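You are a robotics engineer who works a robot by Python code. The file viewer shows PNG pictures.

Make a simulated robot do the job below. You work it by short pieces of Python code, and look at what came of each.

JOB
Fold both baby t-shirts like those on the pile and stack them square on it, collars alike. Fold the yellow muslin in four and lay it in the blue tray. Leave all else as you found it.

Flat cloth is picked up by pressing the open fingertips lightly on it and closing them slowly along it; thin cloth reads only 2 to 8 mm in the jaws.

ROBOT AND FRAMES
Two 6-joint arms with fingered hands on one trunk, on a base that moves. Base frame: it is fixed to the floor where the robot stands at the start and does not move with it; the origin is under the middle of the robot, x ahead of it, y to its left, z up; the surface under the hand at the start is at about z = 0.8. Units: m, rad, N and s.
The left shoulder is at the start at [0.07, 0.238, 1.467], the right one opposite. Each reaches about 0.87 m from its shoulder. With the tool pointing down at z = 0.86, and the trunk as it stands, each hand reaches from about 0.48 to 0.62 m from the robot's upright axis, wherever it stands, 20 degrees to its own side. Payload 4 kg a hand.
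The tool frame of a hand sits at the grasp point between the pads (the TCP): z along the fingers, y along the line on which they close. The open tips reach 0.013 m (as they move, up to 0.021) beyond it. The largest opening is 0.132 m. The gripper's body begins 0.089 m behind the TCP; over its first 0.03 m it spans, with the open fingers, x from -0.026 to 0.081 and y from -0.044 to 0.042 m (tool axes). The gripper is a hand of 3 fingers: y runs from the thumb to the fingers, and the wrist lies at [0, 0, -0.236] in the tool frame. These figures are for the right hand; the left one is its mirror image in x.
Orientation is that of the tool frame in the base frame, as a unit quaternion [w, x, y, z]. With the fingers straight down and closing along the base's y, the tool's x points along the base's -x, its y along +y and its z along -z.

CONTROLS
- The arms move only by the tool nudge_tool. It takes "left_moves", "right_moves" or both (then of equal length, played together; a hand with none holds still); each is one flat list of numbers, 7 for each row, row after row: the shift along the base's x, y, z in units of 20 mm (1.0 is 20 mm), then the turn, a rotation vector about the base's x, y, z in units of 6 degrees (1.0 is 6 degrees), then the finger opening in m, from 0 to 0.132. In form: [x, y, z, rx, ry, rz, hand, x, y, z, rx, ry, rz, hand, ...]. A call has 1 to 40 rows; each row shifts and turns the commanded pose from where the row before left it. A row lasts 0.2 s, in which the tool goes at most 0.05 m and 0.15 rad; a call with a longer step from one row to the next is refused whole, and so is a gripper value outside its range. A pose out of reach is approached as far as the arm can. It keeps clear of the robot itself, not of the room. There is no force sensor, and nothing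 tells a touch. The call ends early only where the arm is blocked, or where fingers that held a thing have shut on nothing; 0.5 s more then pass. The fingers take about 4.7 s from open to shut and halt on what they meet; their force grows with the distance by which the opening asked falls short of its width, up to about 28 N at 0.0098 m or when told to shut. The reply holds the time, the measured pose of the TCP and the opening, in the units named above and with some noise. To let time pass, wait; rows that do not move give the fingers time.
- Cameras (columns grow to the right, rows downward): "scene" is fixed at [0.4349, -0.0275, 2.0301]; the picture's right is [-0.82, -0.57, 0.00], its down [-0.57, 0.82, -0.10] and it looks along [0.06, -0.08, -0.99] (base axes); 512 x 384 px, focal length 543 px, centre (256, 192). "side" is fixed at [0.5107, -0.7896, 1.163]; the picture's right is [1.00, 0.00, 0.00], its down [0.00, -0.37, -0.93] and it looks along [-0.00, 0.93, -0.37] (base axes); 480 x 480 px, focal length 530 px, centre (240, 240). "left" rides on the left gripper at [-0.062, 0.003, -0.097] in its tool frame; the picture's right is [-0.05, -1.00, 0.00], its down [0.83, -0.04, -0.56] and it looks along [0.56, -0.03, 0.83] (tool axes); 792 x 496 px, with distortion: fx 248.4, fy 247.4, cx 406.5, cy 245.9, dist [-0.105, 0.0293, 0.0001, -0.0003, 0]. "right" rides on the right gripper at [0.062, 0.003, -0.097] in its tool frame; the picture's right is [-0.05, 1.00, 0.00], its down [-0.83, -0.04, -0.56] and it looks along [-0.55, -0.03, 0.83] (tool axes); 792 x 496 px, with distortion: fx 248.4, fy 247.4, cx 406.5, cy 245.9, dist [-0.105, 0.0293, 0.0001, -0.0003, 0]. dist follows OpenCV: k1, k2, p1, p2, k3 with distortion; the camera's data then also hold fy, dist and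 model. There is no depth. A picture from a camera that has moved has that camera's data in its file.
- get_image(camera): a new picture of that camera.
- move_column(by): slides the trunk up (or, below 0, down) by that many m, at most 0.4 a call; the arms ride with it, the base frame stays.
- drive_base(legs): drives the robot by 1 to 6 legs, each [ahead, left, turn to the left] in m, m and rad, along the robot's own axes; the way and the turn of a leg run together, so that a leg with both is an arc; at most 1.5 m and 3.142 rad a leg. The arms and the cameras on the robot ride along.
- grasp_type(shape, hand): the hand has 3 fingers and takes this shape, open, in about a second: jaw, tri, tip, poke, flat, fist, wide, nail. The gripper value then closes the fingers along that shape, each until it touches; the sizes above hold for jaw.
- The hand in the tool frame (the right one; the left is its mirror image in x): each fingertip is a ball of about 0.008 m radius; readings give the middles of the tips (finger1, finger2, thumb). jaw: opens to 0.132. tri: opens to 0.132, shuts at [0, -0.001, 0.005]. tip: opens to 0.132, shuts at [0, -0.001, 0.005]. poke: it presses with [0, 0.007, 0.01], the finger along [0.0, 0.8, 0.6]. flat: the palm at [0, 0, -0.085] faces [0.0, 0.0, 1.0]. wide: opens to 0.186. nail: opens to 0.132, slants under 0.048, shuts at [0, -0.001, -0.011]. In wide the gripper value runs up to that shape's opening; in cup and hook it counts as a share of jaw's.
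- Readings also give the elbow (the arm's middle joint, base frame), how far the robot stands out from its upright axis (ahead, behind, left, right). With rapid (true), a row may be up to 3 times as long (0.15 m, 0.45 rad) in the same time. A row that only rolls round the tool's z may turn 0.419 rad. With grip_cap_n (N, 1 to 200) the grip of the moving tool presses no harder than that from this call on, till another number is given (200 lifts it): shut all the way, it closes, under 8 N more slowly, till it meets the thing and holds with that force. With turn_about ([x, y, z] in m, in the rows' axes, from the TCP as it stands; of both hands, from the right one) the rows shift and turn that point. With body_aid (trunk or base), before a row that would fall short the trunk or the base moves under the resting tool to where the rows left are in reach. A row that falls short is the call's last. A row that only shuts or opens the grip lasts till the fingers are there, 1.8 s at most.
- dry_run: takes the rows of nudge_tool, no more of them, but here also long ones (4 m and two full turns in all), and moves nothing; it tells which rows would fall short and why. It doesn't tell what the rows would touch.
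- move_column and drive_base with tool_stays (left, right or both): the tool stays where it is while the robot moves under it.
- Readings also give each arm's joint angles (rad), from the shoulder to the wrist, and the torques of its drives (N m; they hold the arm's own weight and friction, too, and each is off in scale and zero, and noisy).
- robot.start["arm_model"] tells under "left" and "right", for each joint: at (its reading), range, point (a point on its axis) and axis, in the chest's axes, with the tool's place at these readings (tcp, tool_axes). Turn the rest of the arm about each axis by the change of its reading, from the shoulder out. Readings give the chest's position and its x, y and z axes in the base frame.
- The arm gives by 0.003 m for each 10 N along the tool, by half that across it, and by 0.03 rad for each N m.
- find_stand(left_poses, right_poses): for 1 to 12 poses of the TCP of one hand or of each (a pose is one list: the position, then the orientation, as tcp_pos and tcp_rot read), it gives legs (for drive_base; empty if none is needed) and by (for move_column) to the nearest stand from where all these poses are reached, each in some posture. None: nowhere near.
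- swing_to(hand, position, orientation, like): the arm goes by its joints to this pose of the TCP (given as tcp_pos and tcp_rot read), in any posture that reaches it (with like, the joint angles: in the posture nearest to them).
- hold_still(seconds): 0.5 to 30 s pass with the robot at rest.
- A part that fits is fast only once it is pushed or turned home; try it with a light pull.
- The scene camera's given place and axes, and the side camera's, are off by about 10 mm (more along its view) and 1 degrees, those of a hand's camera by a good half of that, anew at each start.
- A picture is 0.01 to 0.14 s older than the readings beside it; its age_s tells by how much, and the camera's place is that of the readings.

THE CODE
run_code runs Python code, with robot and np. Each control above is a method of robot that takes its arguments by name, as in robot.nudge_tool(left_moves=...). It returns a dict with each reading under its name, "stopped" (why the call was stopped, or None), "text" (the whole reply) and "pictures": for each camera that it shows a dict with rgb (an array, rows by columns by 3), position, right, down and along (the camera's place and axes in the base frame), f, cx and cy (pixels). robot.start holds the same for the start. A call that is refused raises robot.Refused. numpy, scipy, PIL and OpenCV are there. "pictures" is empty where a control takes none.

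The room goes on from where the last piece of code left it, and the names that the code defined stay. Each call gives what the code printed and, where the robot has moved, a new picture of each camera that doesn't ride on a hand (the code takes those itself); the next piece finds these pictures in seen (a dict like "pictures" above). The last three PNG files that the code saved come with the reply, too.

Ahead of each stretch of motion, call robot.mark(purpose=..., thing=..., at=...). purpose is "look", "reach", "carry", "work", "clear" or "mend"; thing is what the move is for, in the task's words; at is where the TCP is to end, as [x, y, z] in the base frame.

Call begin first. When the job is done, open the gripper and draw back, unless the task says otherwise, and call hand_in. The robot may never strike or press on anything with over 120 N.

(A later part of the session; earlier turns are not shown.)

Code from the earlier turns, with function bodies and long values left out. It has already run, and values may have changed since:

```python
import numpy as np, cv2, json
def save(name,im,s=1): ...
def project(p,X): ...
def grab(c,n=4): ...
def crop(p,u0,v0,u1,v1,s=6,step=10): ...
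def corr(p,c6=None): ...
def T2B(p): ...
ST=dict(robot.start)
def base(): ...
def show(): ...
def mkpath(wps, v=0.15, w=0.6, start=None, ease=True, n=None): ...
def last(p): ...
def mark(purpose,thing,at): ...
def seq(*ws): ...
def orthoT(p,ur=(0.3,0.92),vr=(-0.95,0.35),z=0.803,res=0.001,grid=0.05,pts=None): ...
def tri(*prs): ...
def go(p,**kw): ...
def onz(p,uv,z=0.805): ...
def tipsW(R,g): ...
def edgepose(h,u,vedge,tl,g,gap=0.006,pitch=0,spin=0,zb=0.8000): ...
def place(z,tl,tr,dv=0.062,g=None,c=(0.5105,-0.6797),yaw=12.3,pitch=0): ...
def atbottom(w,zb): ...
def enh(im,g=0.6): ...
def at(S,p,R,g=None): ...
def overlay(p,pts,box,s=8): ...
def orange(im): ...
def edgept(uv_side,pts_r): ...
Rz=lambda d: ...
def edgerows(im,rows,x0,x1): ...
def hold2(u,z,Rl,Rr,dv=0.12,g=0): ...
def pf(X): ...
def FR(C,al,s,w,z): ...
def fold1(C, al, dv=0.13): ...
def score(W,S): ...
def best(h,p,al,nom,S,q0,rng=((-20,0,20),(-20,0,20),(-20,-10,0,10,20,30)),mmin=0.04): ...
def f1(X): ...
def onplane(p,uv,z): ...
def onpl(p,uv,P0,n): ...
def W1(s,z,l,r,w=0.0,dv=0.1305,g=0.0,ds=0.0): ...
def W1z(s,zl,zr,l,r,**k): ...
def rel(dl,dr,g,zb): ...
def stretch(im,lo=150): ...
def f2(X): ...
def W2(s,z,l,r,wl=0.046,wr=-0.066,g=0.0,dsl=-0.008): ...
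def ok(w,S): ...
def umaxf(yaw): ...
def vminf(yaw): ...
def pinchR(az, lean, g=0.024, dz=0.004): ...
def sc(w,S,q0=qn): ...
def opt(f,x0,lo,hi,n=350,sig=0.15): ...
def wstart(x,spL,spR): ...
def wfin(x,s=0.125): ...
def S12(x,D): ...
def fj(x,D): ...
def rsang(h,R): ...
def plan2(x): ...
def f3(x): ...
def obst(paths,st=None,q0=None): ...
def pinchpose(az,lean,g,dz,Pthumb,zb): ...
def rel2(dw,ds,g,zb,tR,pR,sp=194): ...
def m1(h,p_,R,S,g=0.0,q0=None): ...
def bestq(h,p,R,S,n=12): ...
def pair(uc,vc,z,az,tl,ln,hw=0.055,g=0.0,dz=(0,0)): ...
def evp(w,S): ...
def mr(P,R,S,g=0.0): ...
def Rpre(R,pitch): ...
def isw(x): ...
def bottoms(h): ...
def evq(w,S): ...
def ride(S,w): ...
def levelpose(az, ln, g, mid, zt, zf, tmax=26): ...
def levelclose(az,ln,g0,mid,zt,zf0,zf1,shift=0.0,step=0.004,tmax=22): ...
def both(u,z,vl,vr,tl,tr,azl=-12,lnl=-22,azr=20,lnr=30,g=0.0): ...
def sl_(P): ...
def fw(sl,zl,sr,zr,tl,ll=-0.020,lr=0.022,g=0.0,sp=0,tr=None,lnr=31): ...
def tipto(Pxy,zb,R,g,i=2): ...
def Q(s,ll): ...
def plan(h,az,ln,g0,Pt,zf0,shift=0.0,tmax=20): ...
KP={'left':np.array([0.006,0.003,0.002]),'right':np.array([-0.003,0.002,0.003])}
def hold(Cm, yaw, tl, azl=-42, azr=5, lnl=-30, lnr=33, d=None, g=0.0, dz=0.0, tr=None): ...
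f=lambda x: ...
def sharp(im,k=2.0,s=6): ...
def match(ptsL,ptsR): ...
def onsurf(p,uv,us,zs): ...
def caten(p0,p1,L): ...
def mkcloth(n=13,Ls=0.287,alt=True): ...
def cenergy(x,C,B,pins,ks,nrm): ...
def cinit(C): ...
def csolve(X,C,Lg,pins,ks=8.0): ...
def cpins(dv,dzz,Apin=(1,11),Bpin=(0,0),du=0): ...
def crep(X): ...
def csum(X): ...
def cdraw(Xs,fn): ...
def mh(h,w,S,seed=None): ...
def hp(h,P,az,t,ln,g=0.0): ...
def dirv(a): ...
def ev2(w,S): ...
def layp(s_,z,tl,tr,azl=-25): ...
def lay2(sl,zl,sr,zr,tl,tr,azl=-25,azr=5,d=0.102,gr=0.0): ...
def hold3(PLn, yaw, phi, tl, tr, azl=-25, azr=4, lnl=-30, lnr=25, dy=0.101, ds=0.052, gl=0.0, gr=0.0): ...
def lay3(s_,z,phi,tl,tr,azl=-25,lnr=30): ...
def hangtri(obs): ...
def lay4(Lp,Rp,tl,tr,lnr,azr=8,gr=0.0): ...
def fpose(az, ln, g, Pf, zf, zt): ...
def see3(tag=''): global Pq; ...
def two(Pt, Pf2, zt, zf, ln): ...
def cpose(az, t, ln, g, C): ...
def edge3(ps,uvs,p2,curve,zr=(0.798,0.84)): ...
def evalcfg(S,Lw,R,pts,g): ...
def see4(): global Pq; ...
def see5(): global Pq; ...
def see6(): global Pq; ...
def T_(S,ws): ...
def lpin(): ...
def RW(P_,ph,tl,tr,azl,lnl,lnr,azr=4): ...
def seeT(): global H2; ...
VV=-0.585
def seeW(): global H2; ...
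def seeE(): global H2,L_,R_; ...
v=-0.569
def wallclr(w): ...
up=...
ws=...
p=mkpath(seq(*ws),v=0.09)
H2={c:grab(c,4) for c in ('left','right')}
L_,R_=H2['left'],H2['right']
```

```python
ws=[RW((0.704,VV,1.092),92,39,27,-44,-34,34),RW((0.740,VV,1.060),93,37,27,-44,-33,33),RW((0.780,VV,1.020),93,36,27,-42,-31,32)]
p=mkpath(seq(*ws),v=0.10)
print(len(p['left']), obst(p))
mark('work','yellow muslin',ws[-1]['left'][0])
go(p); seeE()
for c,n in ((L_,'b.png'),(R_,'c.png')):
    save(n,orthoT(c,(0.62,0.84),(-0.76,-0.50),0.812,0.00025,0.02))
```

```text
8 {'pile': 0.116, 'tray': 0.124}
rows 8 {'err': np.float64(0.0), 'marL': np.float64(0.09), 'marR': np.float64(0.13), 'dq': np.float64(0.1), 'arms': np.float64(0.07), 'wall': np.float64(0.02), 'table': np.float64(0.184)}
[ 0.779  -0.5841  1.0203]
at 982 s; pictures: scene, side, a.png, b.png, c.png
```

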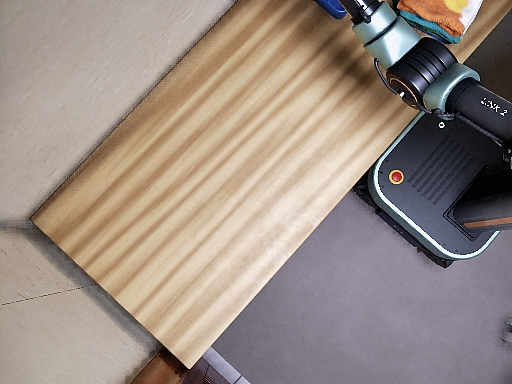

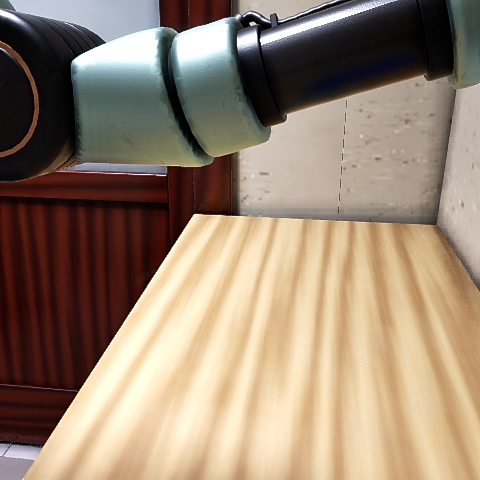

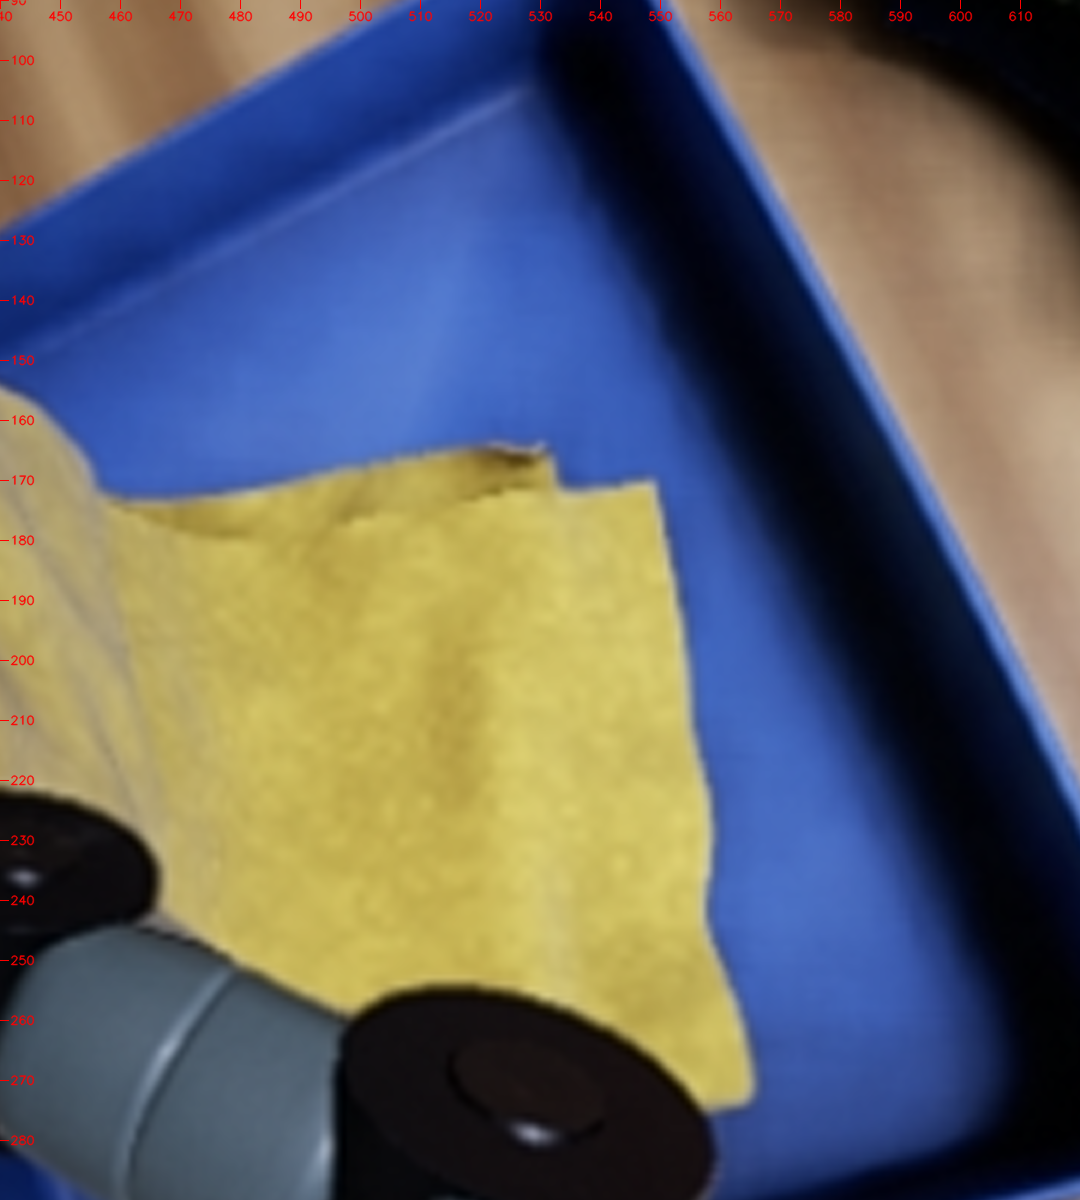

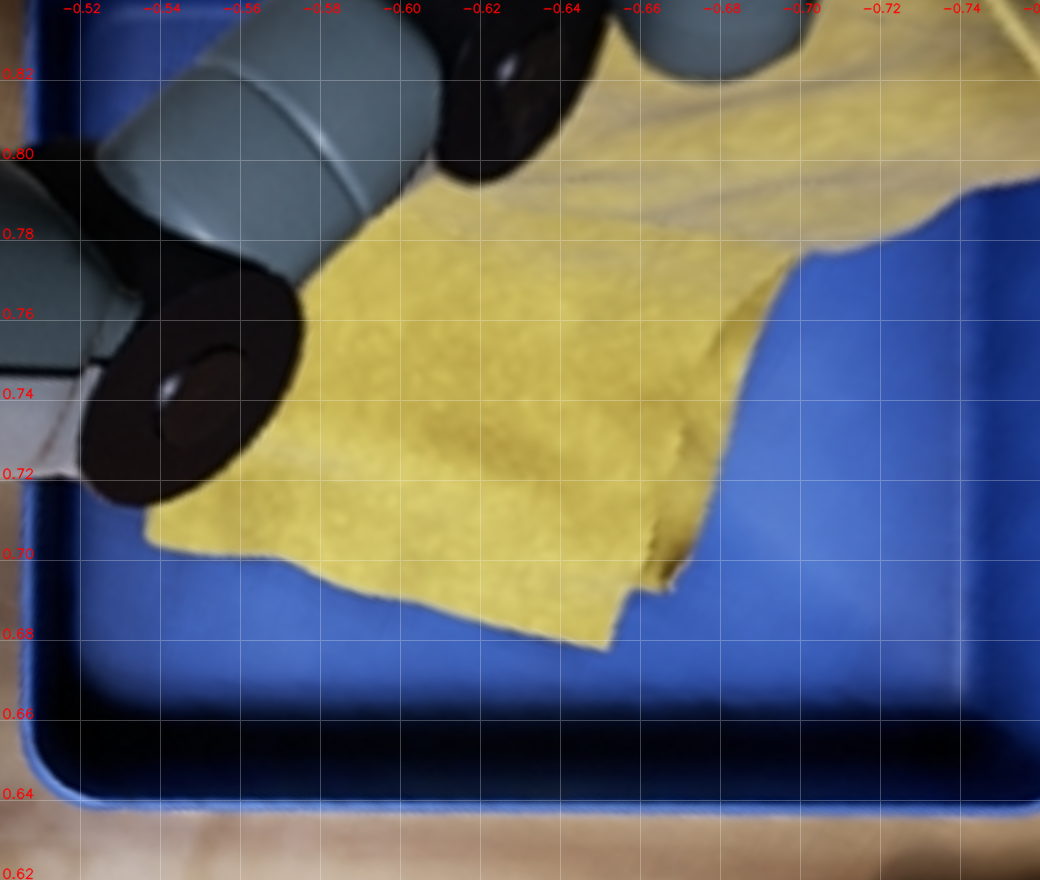

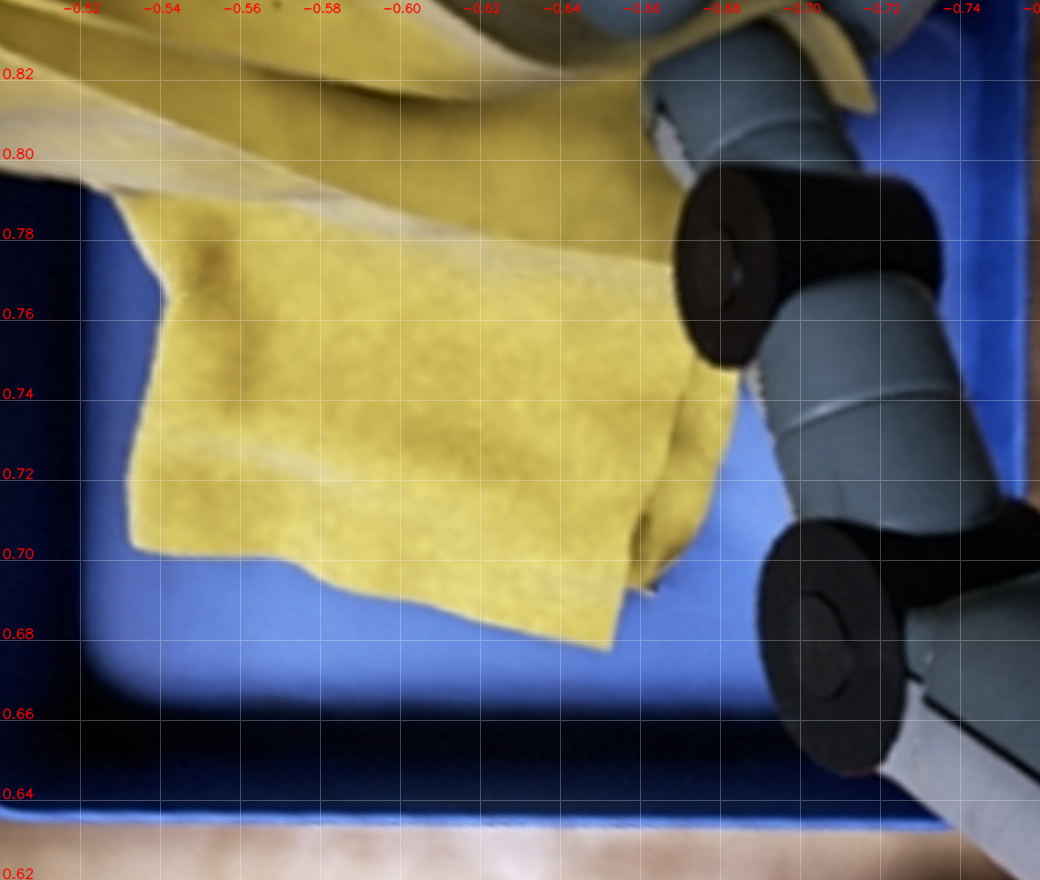

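```python
L_=grab('left',8); R_=grab('right',8)
save('a.png',crop(R_,220,100,350,270,7,10))
def edgept(p,P):
    return np.round(project(corr(p),T2B(np.array(P))).ravel(),1)
for P in ((0.704,-0.535,0.812),(0.701,-0.571,0.812),(0.678,-0.653,0.812)): print(edgept(L_,P),edgept(R_,P))
# dense stereo-free check: compare the two ortho silhouettes at several heights
def sil(p,z):
    im=orthoT(p,(0.66,0.80),(-0.70,-0.51),z,0.0005,10.0).astype(float); return ((im[...,0]>im[...,2]+25)&(im[...,1]>im[...,2]+20))
o=[]
for z in (0.806,0.812,0.82,0.83):
    a,b=sil(L_,z),sil(R_,z); im=np.zeros(a.shape+(3,),np.uint8); im[...,0]=a*255; im[...,1]=b*255; o.append(im)
save('b.png',np.vstack([np.hstack(o[:2]),np.hstack(o[2:])]),1.4)
```

```text
[566.7 274.1] [248.3 124.4]
[556.7 242.4] [251.7 157.4]
[547.9 169.3] [244.5 238.6]
at 982 s; pictures: a.png, b.png
```

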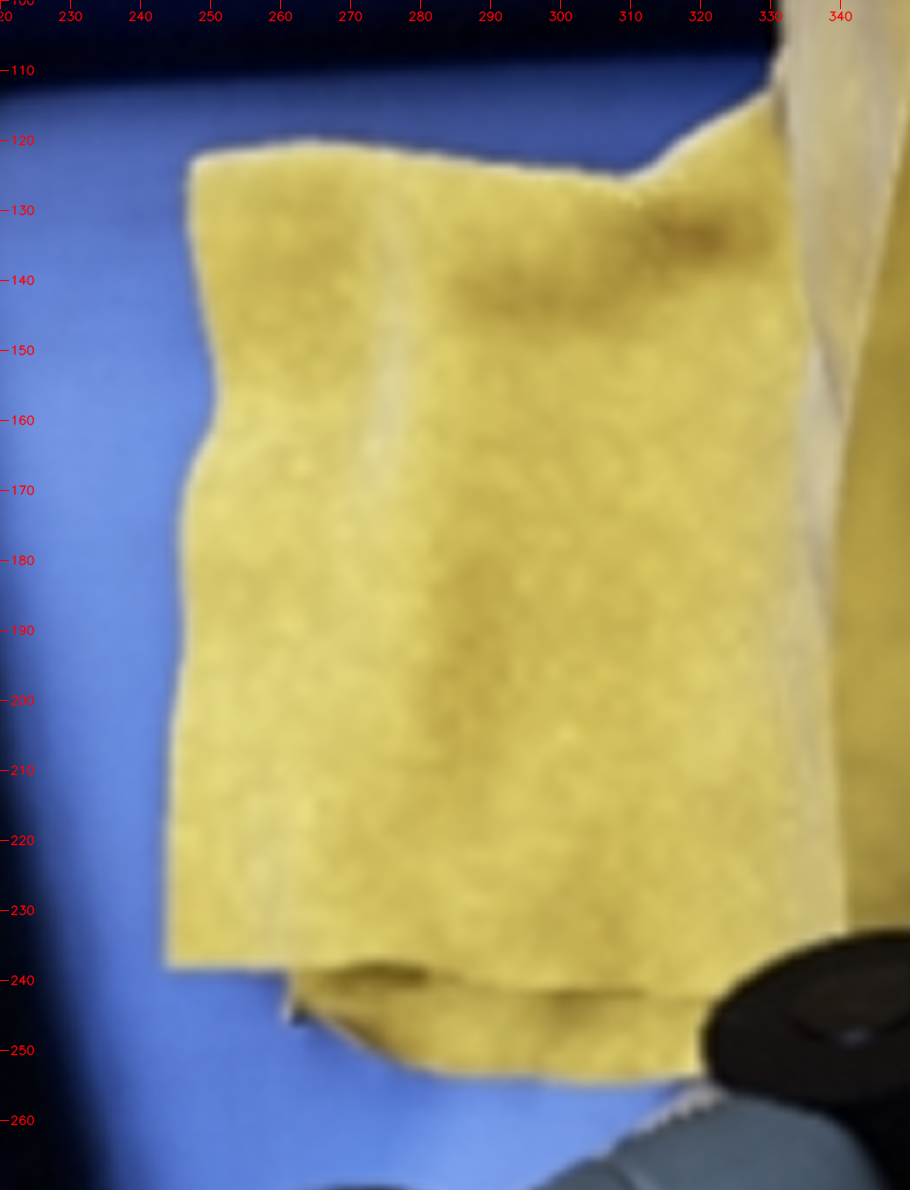

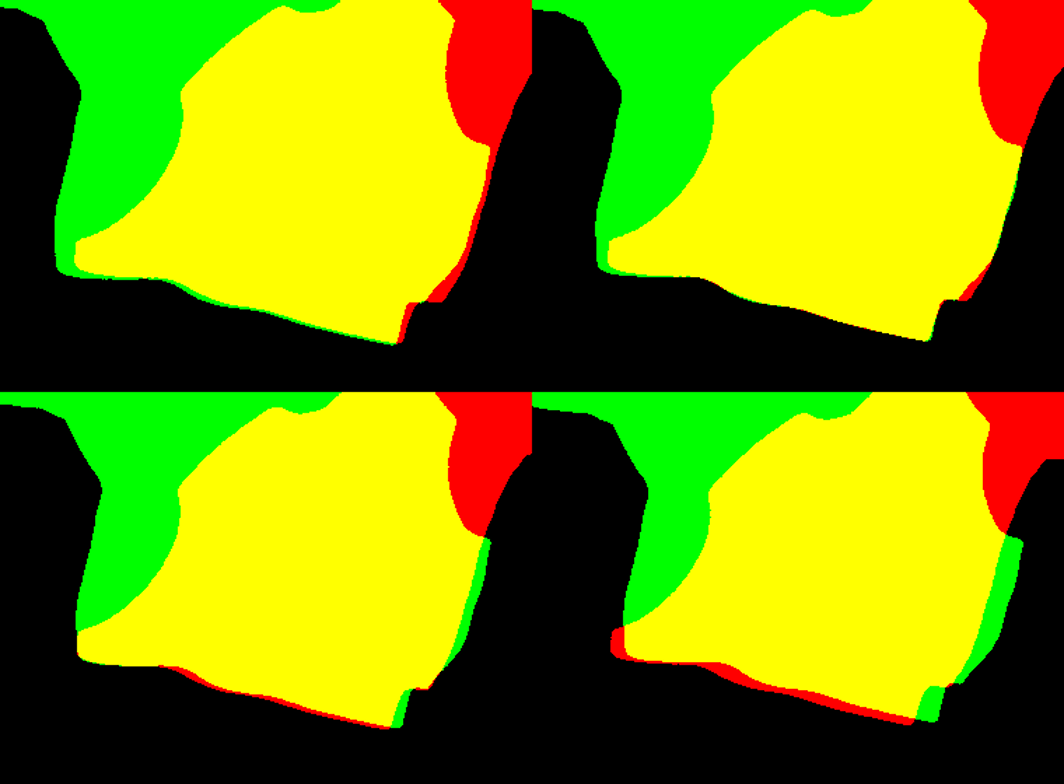

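```python
ws=[RW((0.815,-0.587,1.003),98,38,30,-42,-30,32),RW((0.829,-0.588,0.972),92,40,33,-42,-30,32)]
p=mkpath(seq(*ws),v=0.07)
print(len(p['left']), obst(p))
mark('work','yellow muslin',ws[-1]['left'][0])
go(p); seeE()
for c,n in ((L_,'b.png'),(R_,'c.png')):
    save(n,orthoT(c,(0.64,0.86),(-0.76,-0.50),0.812,0.00025,0.02))
```

```text
7 {'pile': 0.116, 'tray': 0.071}
rows 7 {'err': np.float64(0.0001), 'marL': np.float64(0.18), 'marR': np.float64(0.2), 'dq': np.float64(0.09), 'arms': np.float64(0.07), 'wall': np.float64(0.02), 'table': np.float64(0.164)}
[ 0.8284 -0.5871  0.9723]
at 984 s; pictures: scene, side, a.png, b.png, c.png
```

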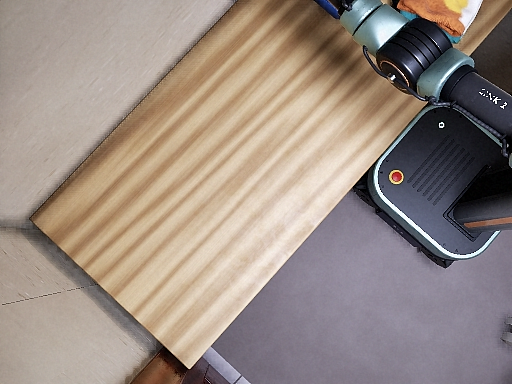

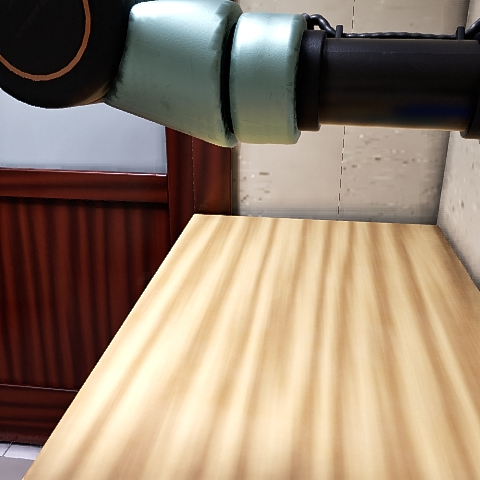

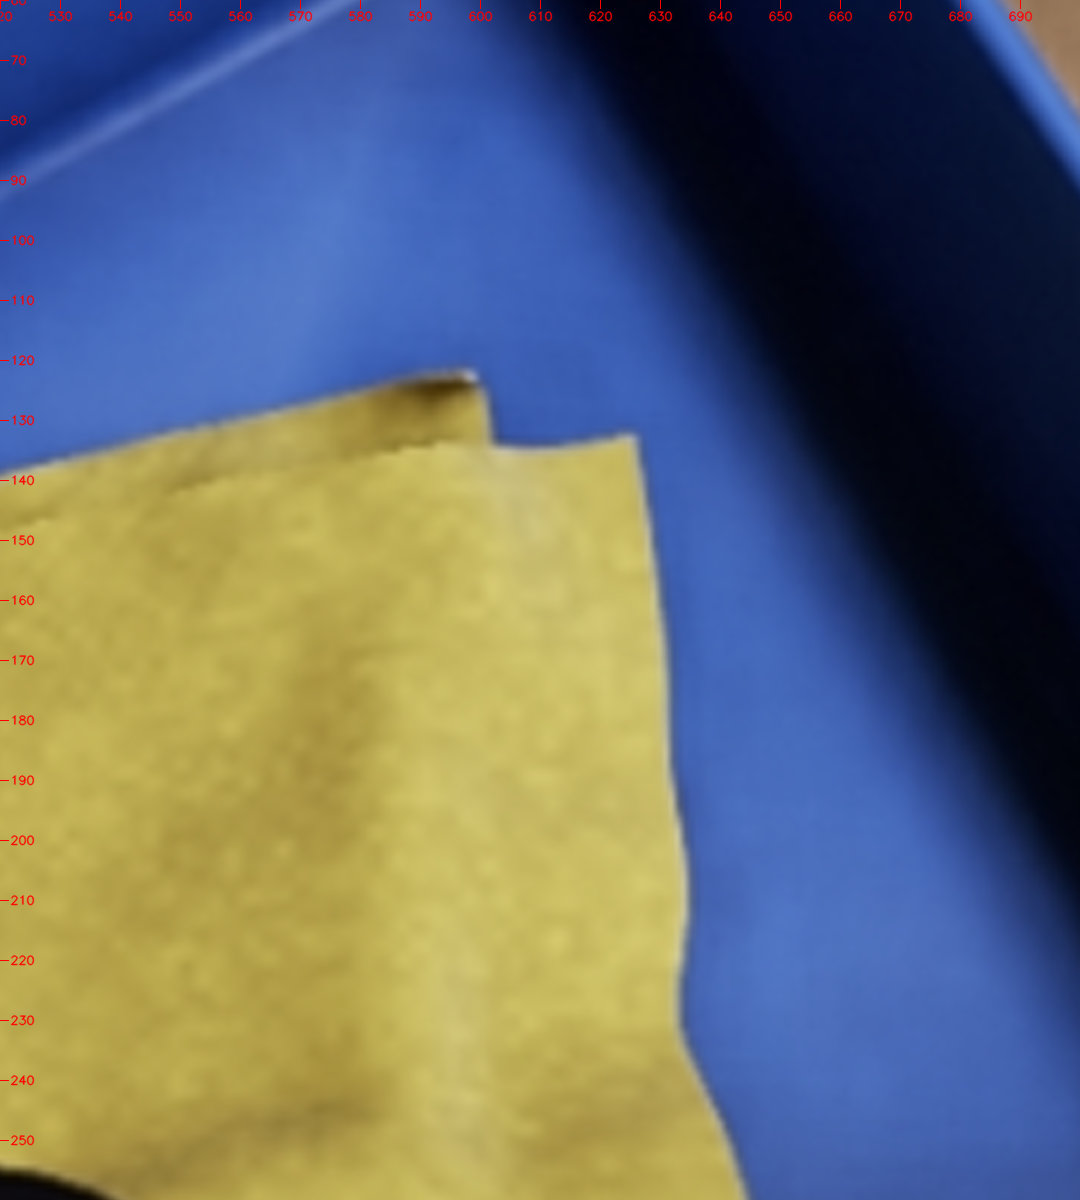

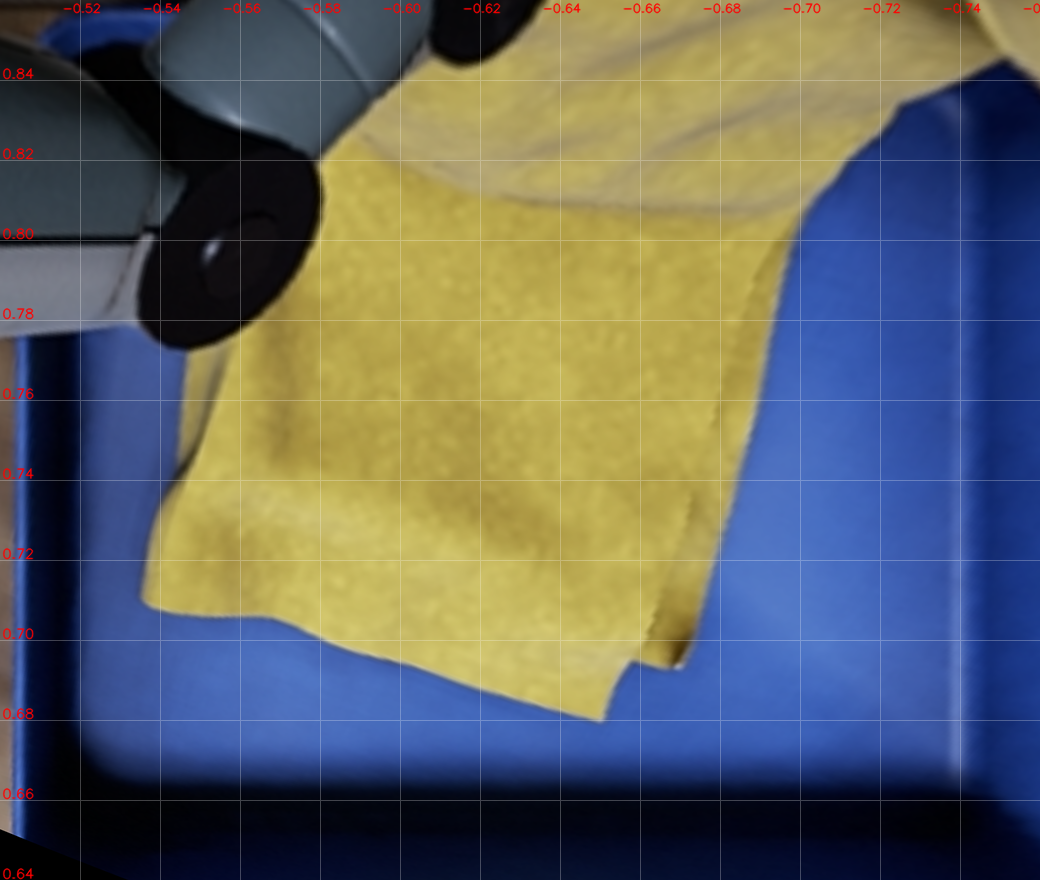

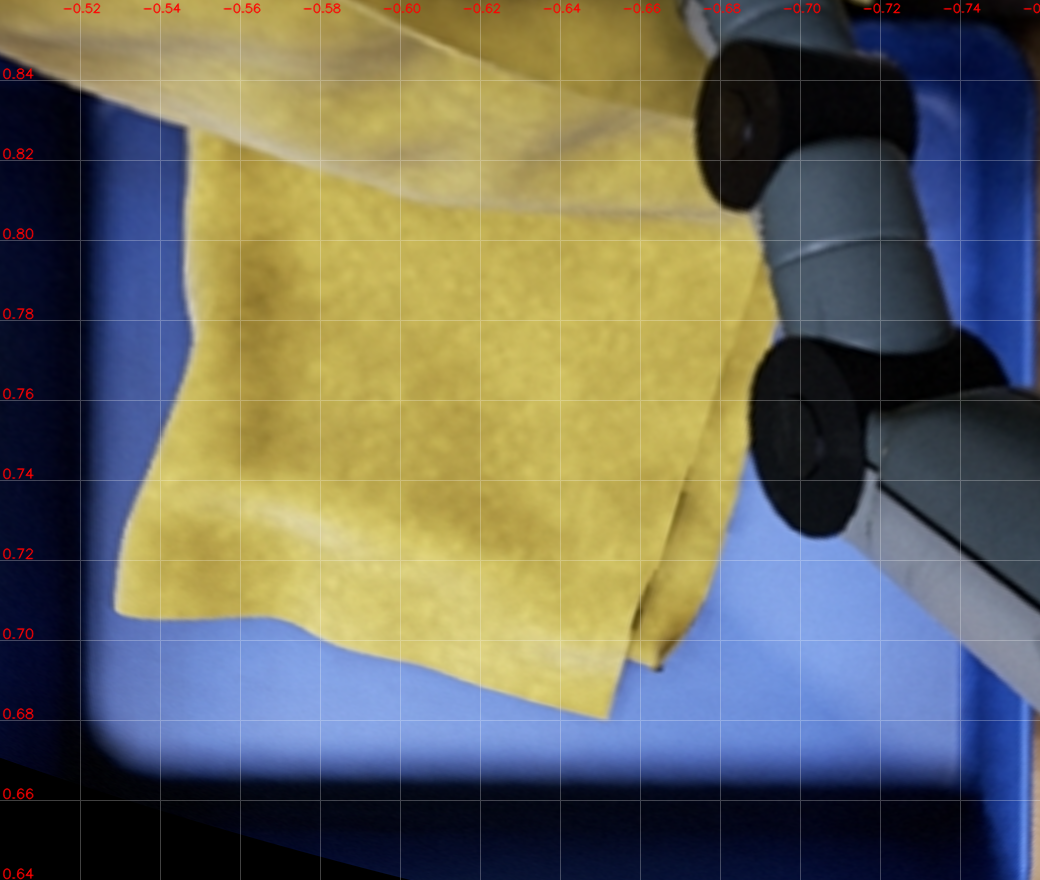

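```python
St=base(); qc={h:np.array(ST[h+'_joint angles']) for h in('left','right')}
def RW2(PL,PR,tl,tr,azl,lnl,lnr,azr=4,gl=0.0,gr=0.0):
    return {'left':hp('left',PL,azl,tl,lnl,gl),'right':hp('right',PR,azr,tr,lnr,gr)}
ret=[RW2((0.788,-0.578,0.953),(0.790,-0.681,0.916),32,25,-37,-30,30,2),
     RW2((0.746,-0.567,0.927),(0.758,-0.672,0.897),26,19,-31,-30,27,0),
     RW2((0.715,-0.559,0.888),(0.734,-0.665,0.867),21,14,-26,-30,24,-2),
     RW2((0.704,-0.556,0.855),(0.724,-0.662,0.843),18,11,-23,-30,22,-4),
     RW2((0.701,-0.555,0.831),(0.721,-0.661,0.828),18,10,-22,-30,21,-4)]
for w in ret: print(ev2(w,St),obst({h:[w[h]] for h in w}),obst({'left':[w['left']]}), round(float(np.linalg.norm(w['left'][0]+w['left'][1]@KP['left']-w['right'][0]-w['right'][1]@KP['right'])),4))
```

```text
(0.18, 0.17, 0.0, 0.069, 0.02, 0.153) {'pile': 0.108, 'tray': 0.064} {'pile': 0.187, 'tray': 0.099} 0.1095
(0.12, 0.11, 0.0, 0.064, 0.02, 0.139) {'pile': 0.1, 'tray': 0.061} {'pile': 0.144, 'tray': 0.083} 0.1099
(0.09, 0.07, 0.0, 0.054, 0.02, 0.113) {'pile': 0.081, 'tray': 0.049} {'pile': 0.11, 'tray': 0.049} 0.1097
(0.08, 0.05, 0.0, 0.047, 0.02, 0.091) {'pile': 0.069, 'tray': 0.026} {'pile': 0.101, 'tray': 0.026} 0.1085
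(0.08, 0.05, 0.0, 0.045, 0.02, 0.073) {'pile': 0.063, 'tray': 0.009} {'pile': 0.085, 'tray': 0.009} 0.1079
at 984 s; pictures: none, as the robot has not moved
```

```python
p=mkpath(seq(*ret[:4]),v=0.08); print(len(p['left']),obst(p))
mark('work','yellow muslin',ret[3]['left'][0])
go(p)
H2={c:grab(c,4) for c in ('left','right')}; L_,R_=H2['left'],H2['right']
save('a.png',crop(L_,160,0,640,420,2.5,20)); save('b.png',crop(R_,160,0,640,420,2.5,20)); print(np.round(lpin(),4))
save('c.png',np.hstack([orthoT(c,(0.64,0.86),(-0.74,-0.50),0.82,0.00035,0.02) for c in (L_,R_)]))
```

```text
13 {'pile': 0.069, 'tray': 0.026}
rows 13 {'err': np.float64(0.0002), 'marL': np.float64(0.08), 'marR': np.float64(0.05), 'dq': np.float64(0.12), 'arms': np.float64(0.047), 'wall': np.float64(0.02), 'table': np.float64(0.091)}
[ 0.703  -0.5551  0.8555]
at 988 s; pictures: scene, side, a.png, b.png, c.png
```

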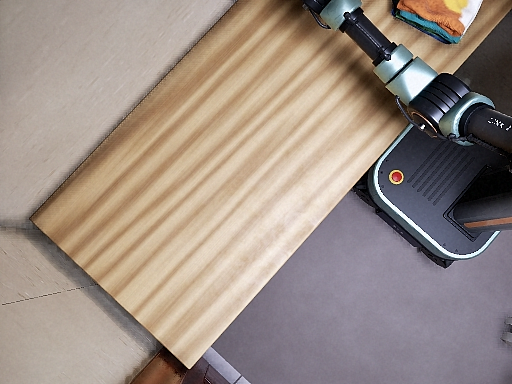

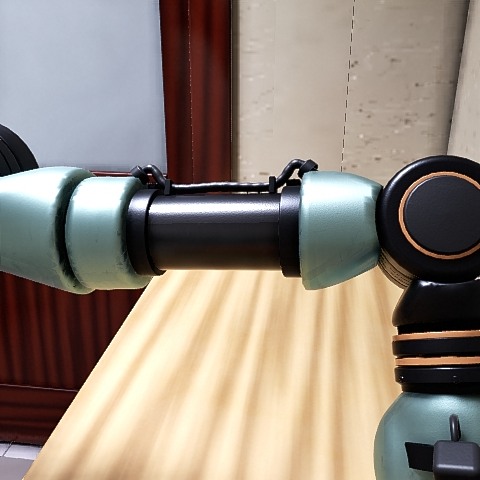

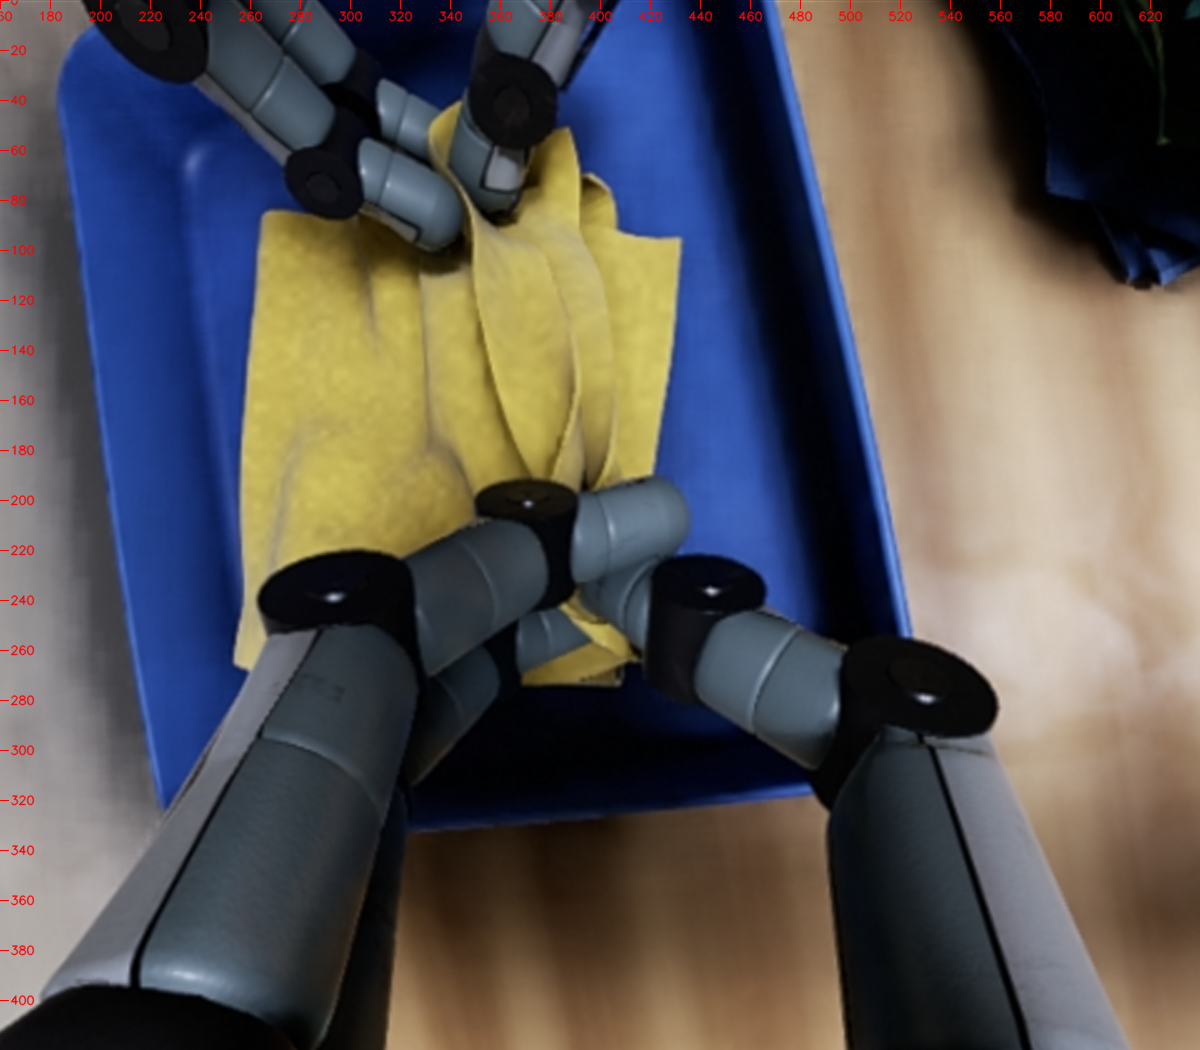

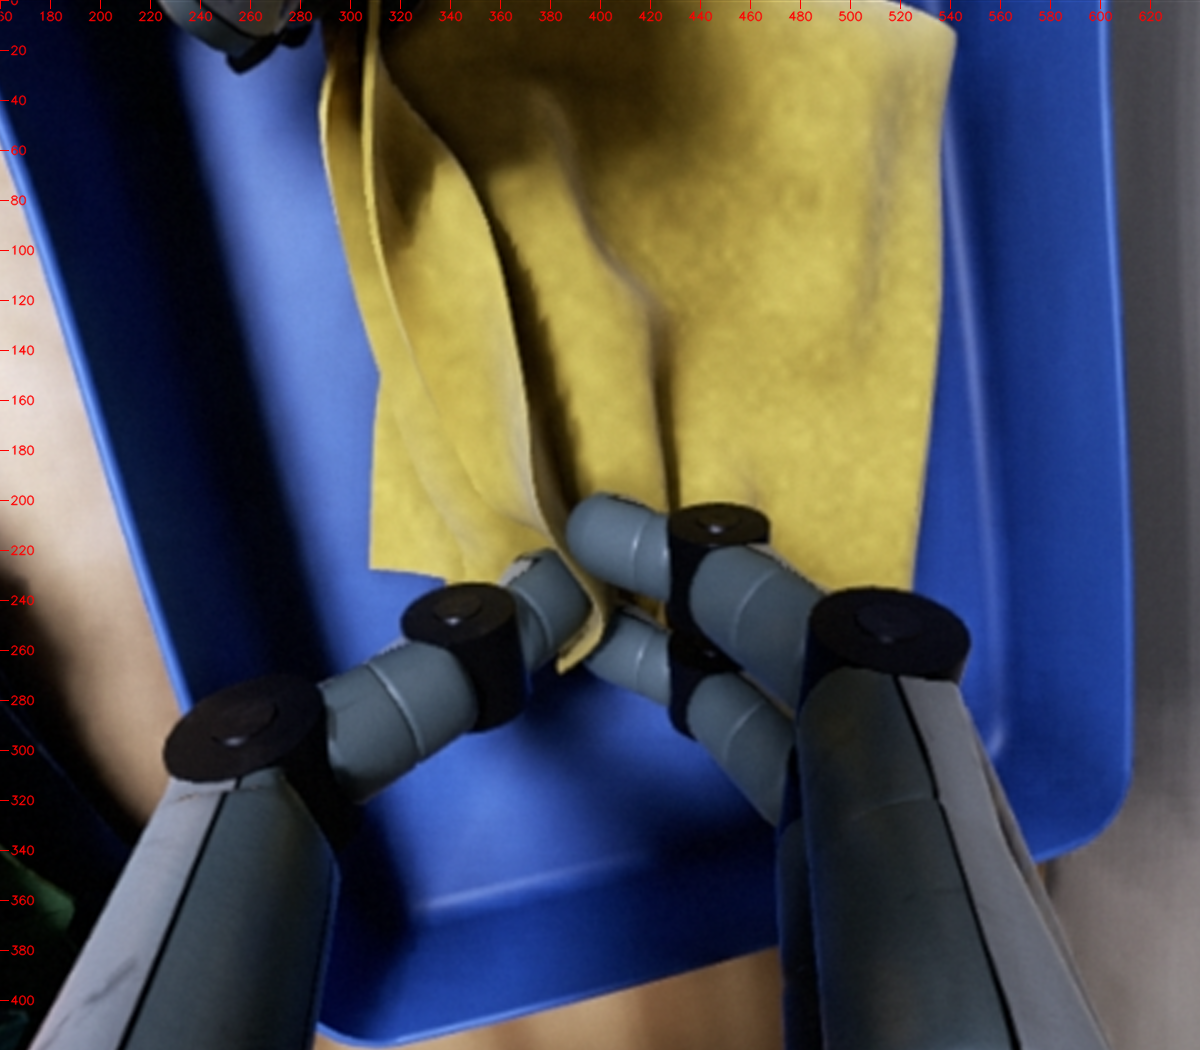

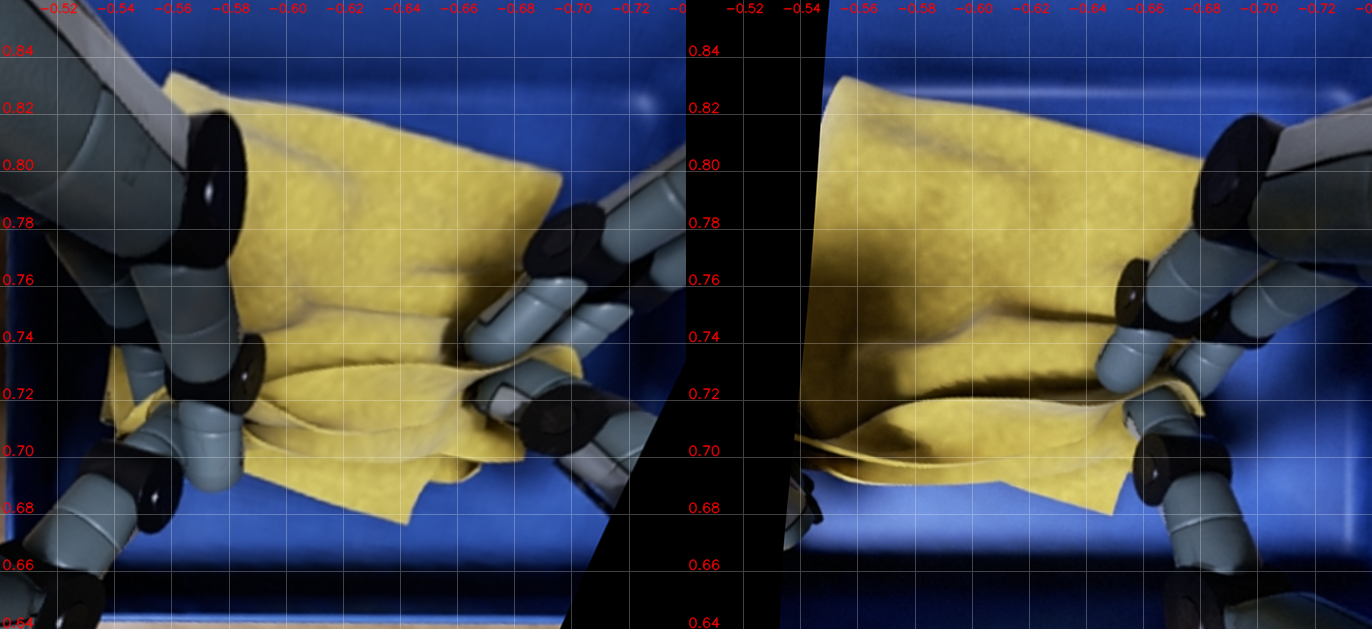

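```python
def tipsNow(h,pose=None):
    t=np.array(ST[h+'_fingertips']) if h+'_fingertips' in ST else None
    return t
print([k for k in ST.keys() if k.startswith('left')])
show(); print(bottoms('left'),bottoms('right'))
```

```text
['left_tcp_pos', 'left_tcp_rot', 'left_gripper_width', 'left_shape', 'left_fingertips', 'left_joint angles', 'left_joint torques', 'left_elbow', "left joints allow a turn about the tool's z of"]
t 987.9 chest [ 0.106 -0.592  1.319] yaw -0.0 travel [-0.765, 0.175] out [0.66, 0.27, 0.3, 0.3]
left [ 0.6979 -0.5581  0.8593] err [-1.   0.8  0.5] rot err 0.006 w 0.0 tips [[-0.0118, -0.0043, -0.0002], [0.0121, 0.0093, 0.0049], [0.0003, -0.0018, -0.0002]] 
   q [0.517, -0.148, 0.0, 1.134, 0.456, -1.497, -0.248] tau [13.83, -3.71, -0.22, 4.4, 0.48, 0.11, 0.04]
right [ 0.7215 -0.6623  0.8457] err [-0.8  0.6  0.1] rot err 0.001 w 0.0 tips [[0.0128, 0.0058, 0.0037], [-0.0126, 0.0057, 0.0037], [-0.0002, -0.0061, 0.0025]] 
   q [0.511, -0.178, 0.0, 1.159, 0.192, -1.426, 0.171] tau [14.22, -3.17, -0.5, 6.43, 0.33, 0.17, 0.03]
[[ 0.6899 -0.5665  0.8562]
 [ 0.7112 -0.5533  0.8438]
 [ 0.6963 -0.5574  0.8508]] [[ 0.7288 -0.65    0.8401]
 [ 0.7271 -0.6734  0.8306]
 [ 0.7161 -0.6608  0.8343]]
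at 988 s; pictures: none, as the robot has not moved
```

```python
St=base(); qc={h:np.array(ST[h+'_joint angles']) for h in('left','right')}
def PW(ul,vl,zl,PR=(0.730,-0.670,0.846)): return RW2((ul,vl,zl),PR,18,11,-23,-30,23,-3)
for a in ((0.731,-0.579,0.845),(0.731,-0.579,0.815),(0.713,-0.579,0.815),(0.708,-0.579,0.815)):
    w=PW(*a); print(a,ev2(w,St),obst({h:[w[h]] for h in w}))
```

```text
(0.731, -0.579, 0.845) (0.09, 0.09, 0.0, 0.027, 0.02, 0.087) {'pile': 0.073, 'tray': 0.039}
(0.731, -0.579, 0.815) (0.11, 0.09, 0.0, 0.033, 0.02, 0.057) {'pile': 0.073, 'tray': 0.012}
(0.713, -0.579, 0.815) (0.08, 0.09, 0.0, 0.039, 0.02, 0.057) {'pile': 0.073, 'tray': 0.012}
(0.708, -0.579, 0.815) (0.07, 0.09, 0.0, 0.041, 0.02, 0.057) {'pile': 0.073, 'tray': 0.012}
at 988 s; pictures: none, as the robot has not moved
```

```python
ws=[PW(0.722,-0.572,0.846),PW(0.731,-0.579,0.832),PW(0.731,-0.579,0.8215)]
p=mkpath(seq(*ws),v=0.05)
mark('mend','yellow muslin',ws[-1]['left'][0])
go(p); show(); print(bottoms('left'))
H2={c:grab(c,4) for c in ('left','right')}; L_,R_=H2['left'],H2['right']
save('a.png',crop(L_,160,0,640,420,2.5,20)); save('b.png',crop(R_,160,0,640,420,2.5,20)); print(np.round(lpin(),4))
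```

```text
rows 7 {'err': np.float64(0.0002), 'marL': np.float64(0.08), 'marR': np.float64(0.06), 'dq': np.float64(0.08), 'arms': np.float64(0.029), 'wall': np.float64(0.02), 'table': np.float64(0.064)}
t 989.7 chest [ 0.106 -0.593  1.319] yaw -0.0 travel [-0.765, 0.175] out [0.68, 0.27, 0.3, 0.3]
left [ 0.7258 -0.5815  0.8255] err [-0.1  0.4  0.2] rot err 0.002 w 0.0 tips [[-0.0118, -0.0043, -0.0002], [0.0121, 0.0093, 0.0049], [0.0003, -0.0018, -0.0002]] 
   q [0.675, -0.168, 0.0, 0.759, 0.468, -1.293, -0.319] tau [14.45, -3.23, -0.04, 4.35, 0.56, 0.09, -0.01]
right [ 0.7275 -0.6705  0.8487] err [-0.9  0.5  0.2] rot err 0.002 w 0.0 tips [[0.0128, 0.0058, 0.0037], [-0.0126, 0.0057, 0.0037], [-0.0002, -0.0061, 0.0025]] 
   q [0.532, -0.148, 0.0, 1.136, 0.243, -1.424, 0.145] tau [14.83, -2.76, -0.4, 6.12, 0.31, 0.21, 0.06]
[[ 0.7178 -0.5899  0.8224]
 [ 0.7391 -0.5768  0.8099]
 [ 0.7242 -0.5808  0.817 ]]
[ 0.7309 -0.5786  0.8217]
at 990 s; pictures: scene, side, a.png, b.png
```

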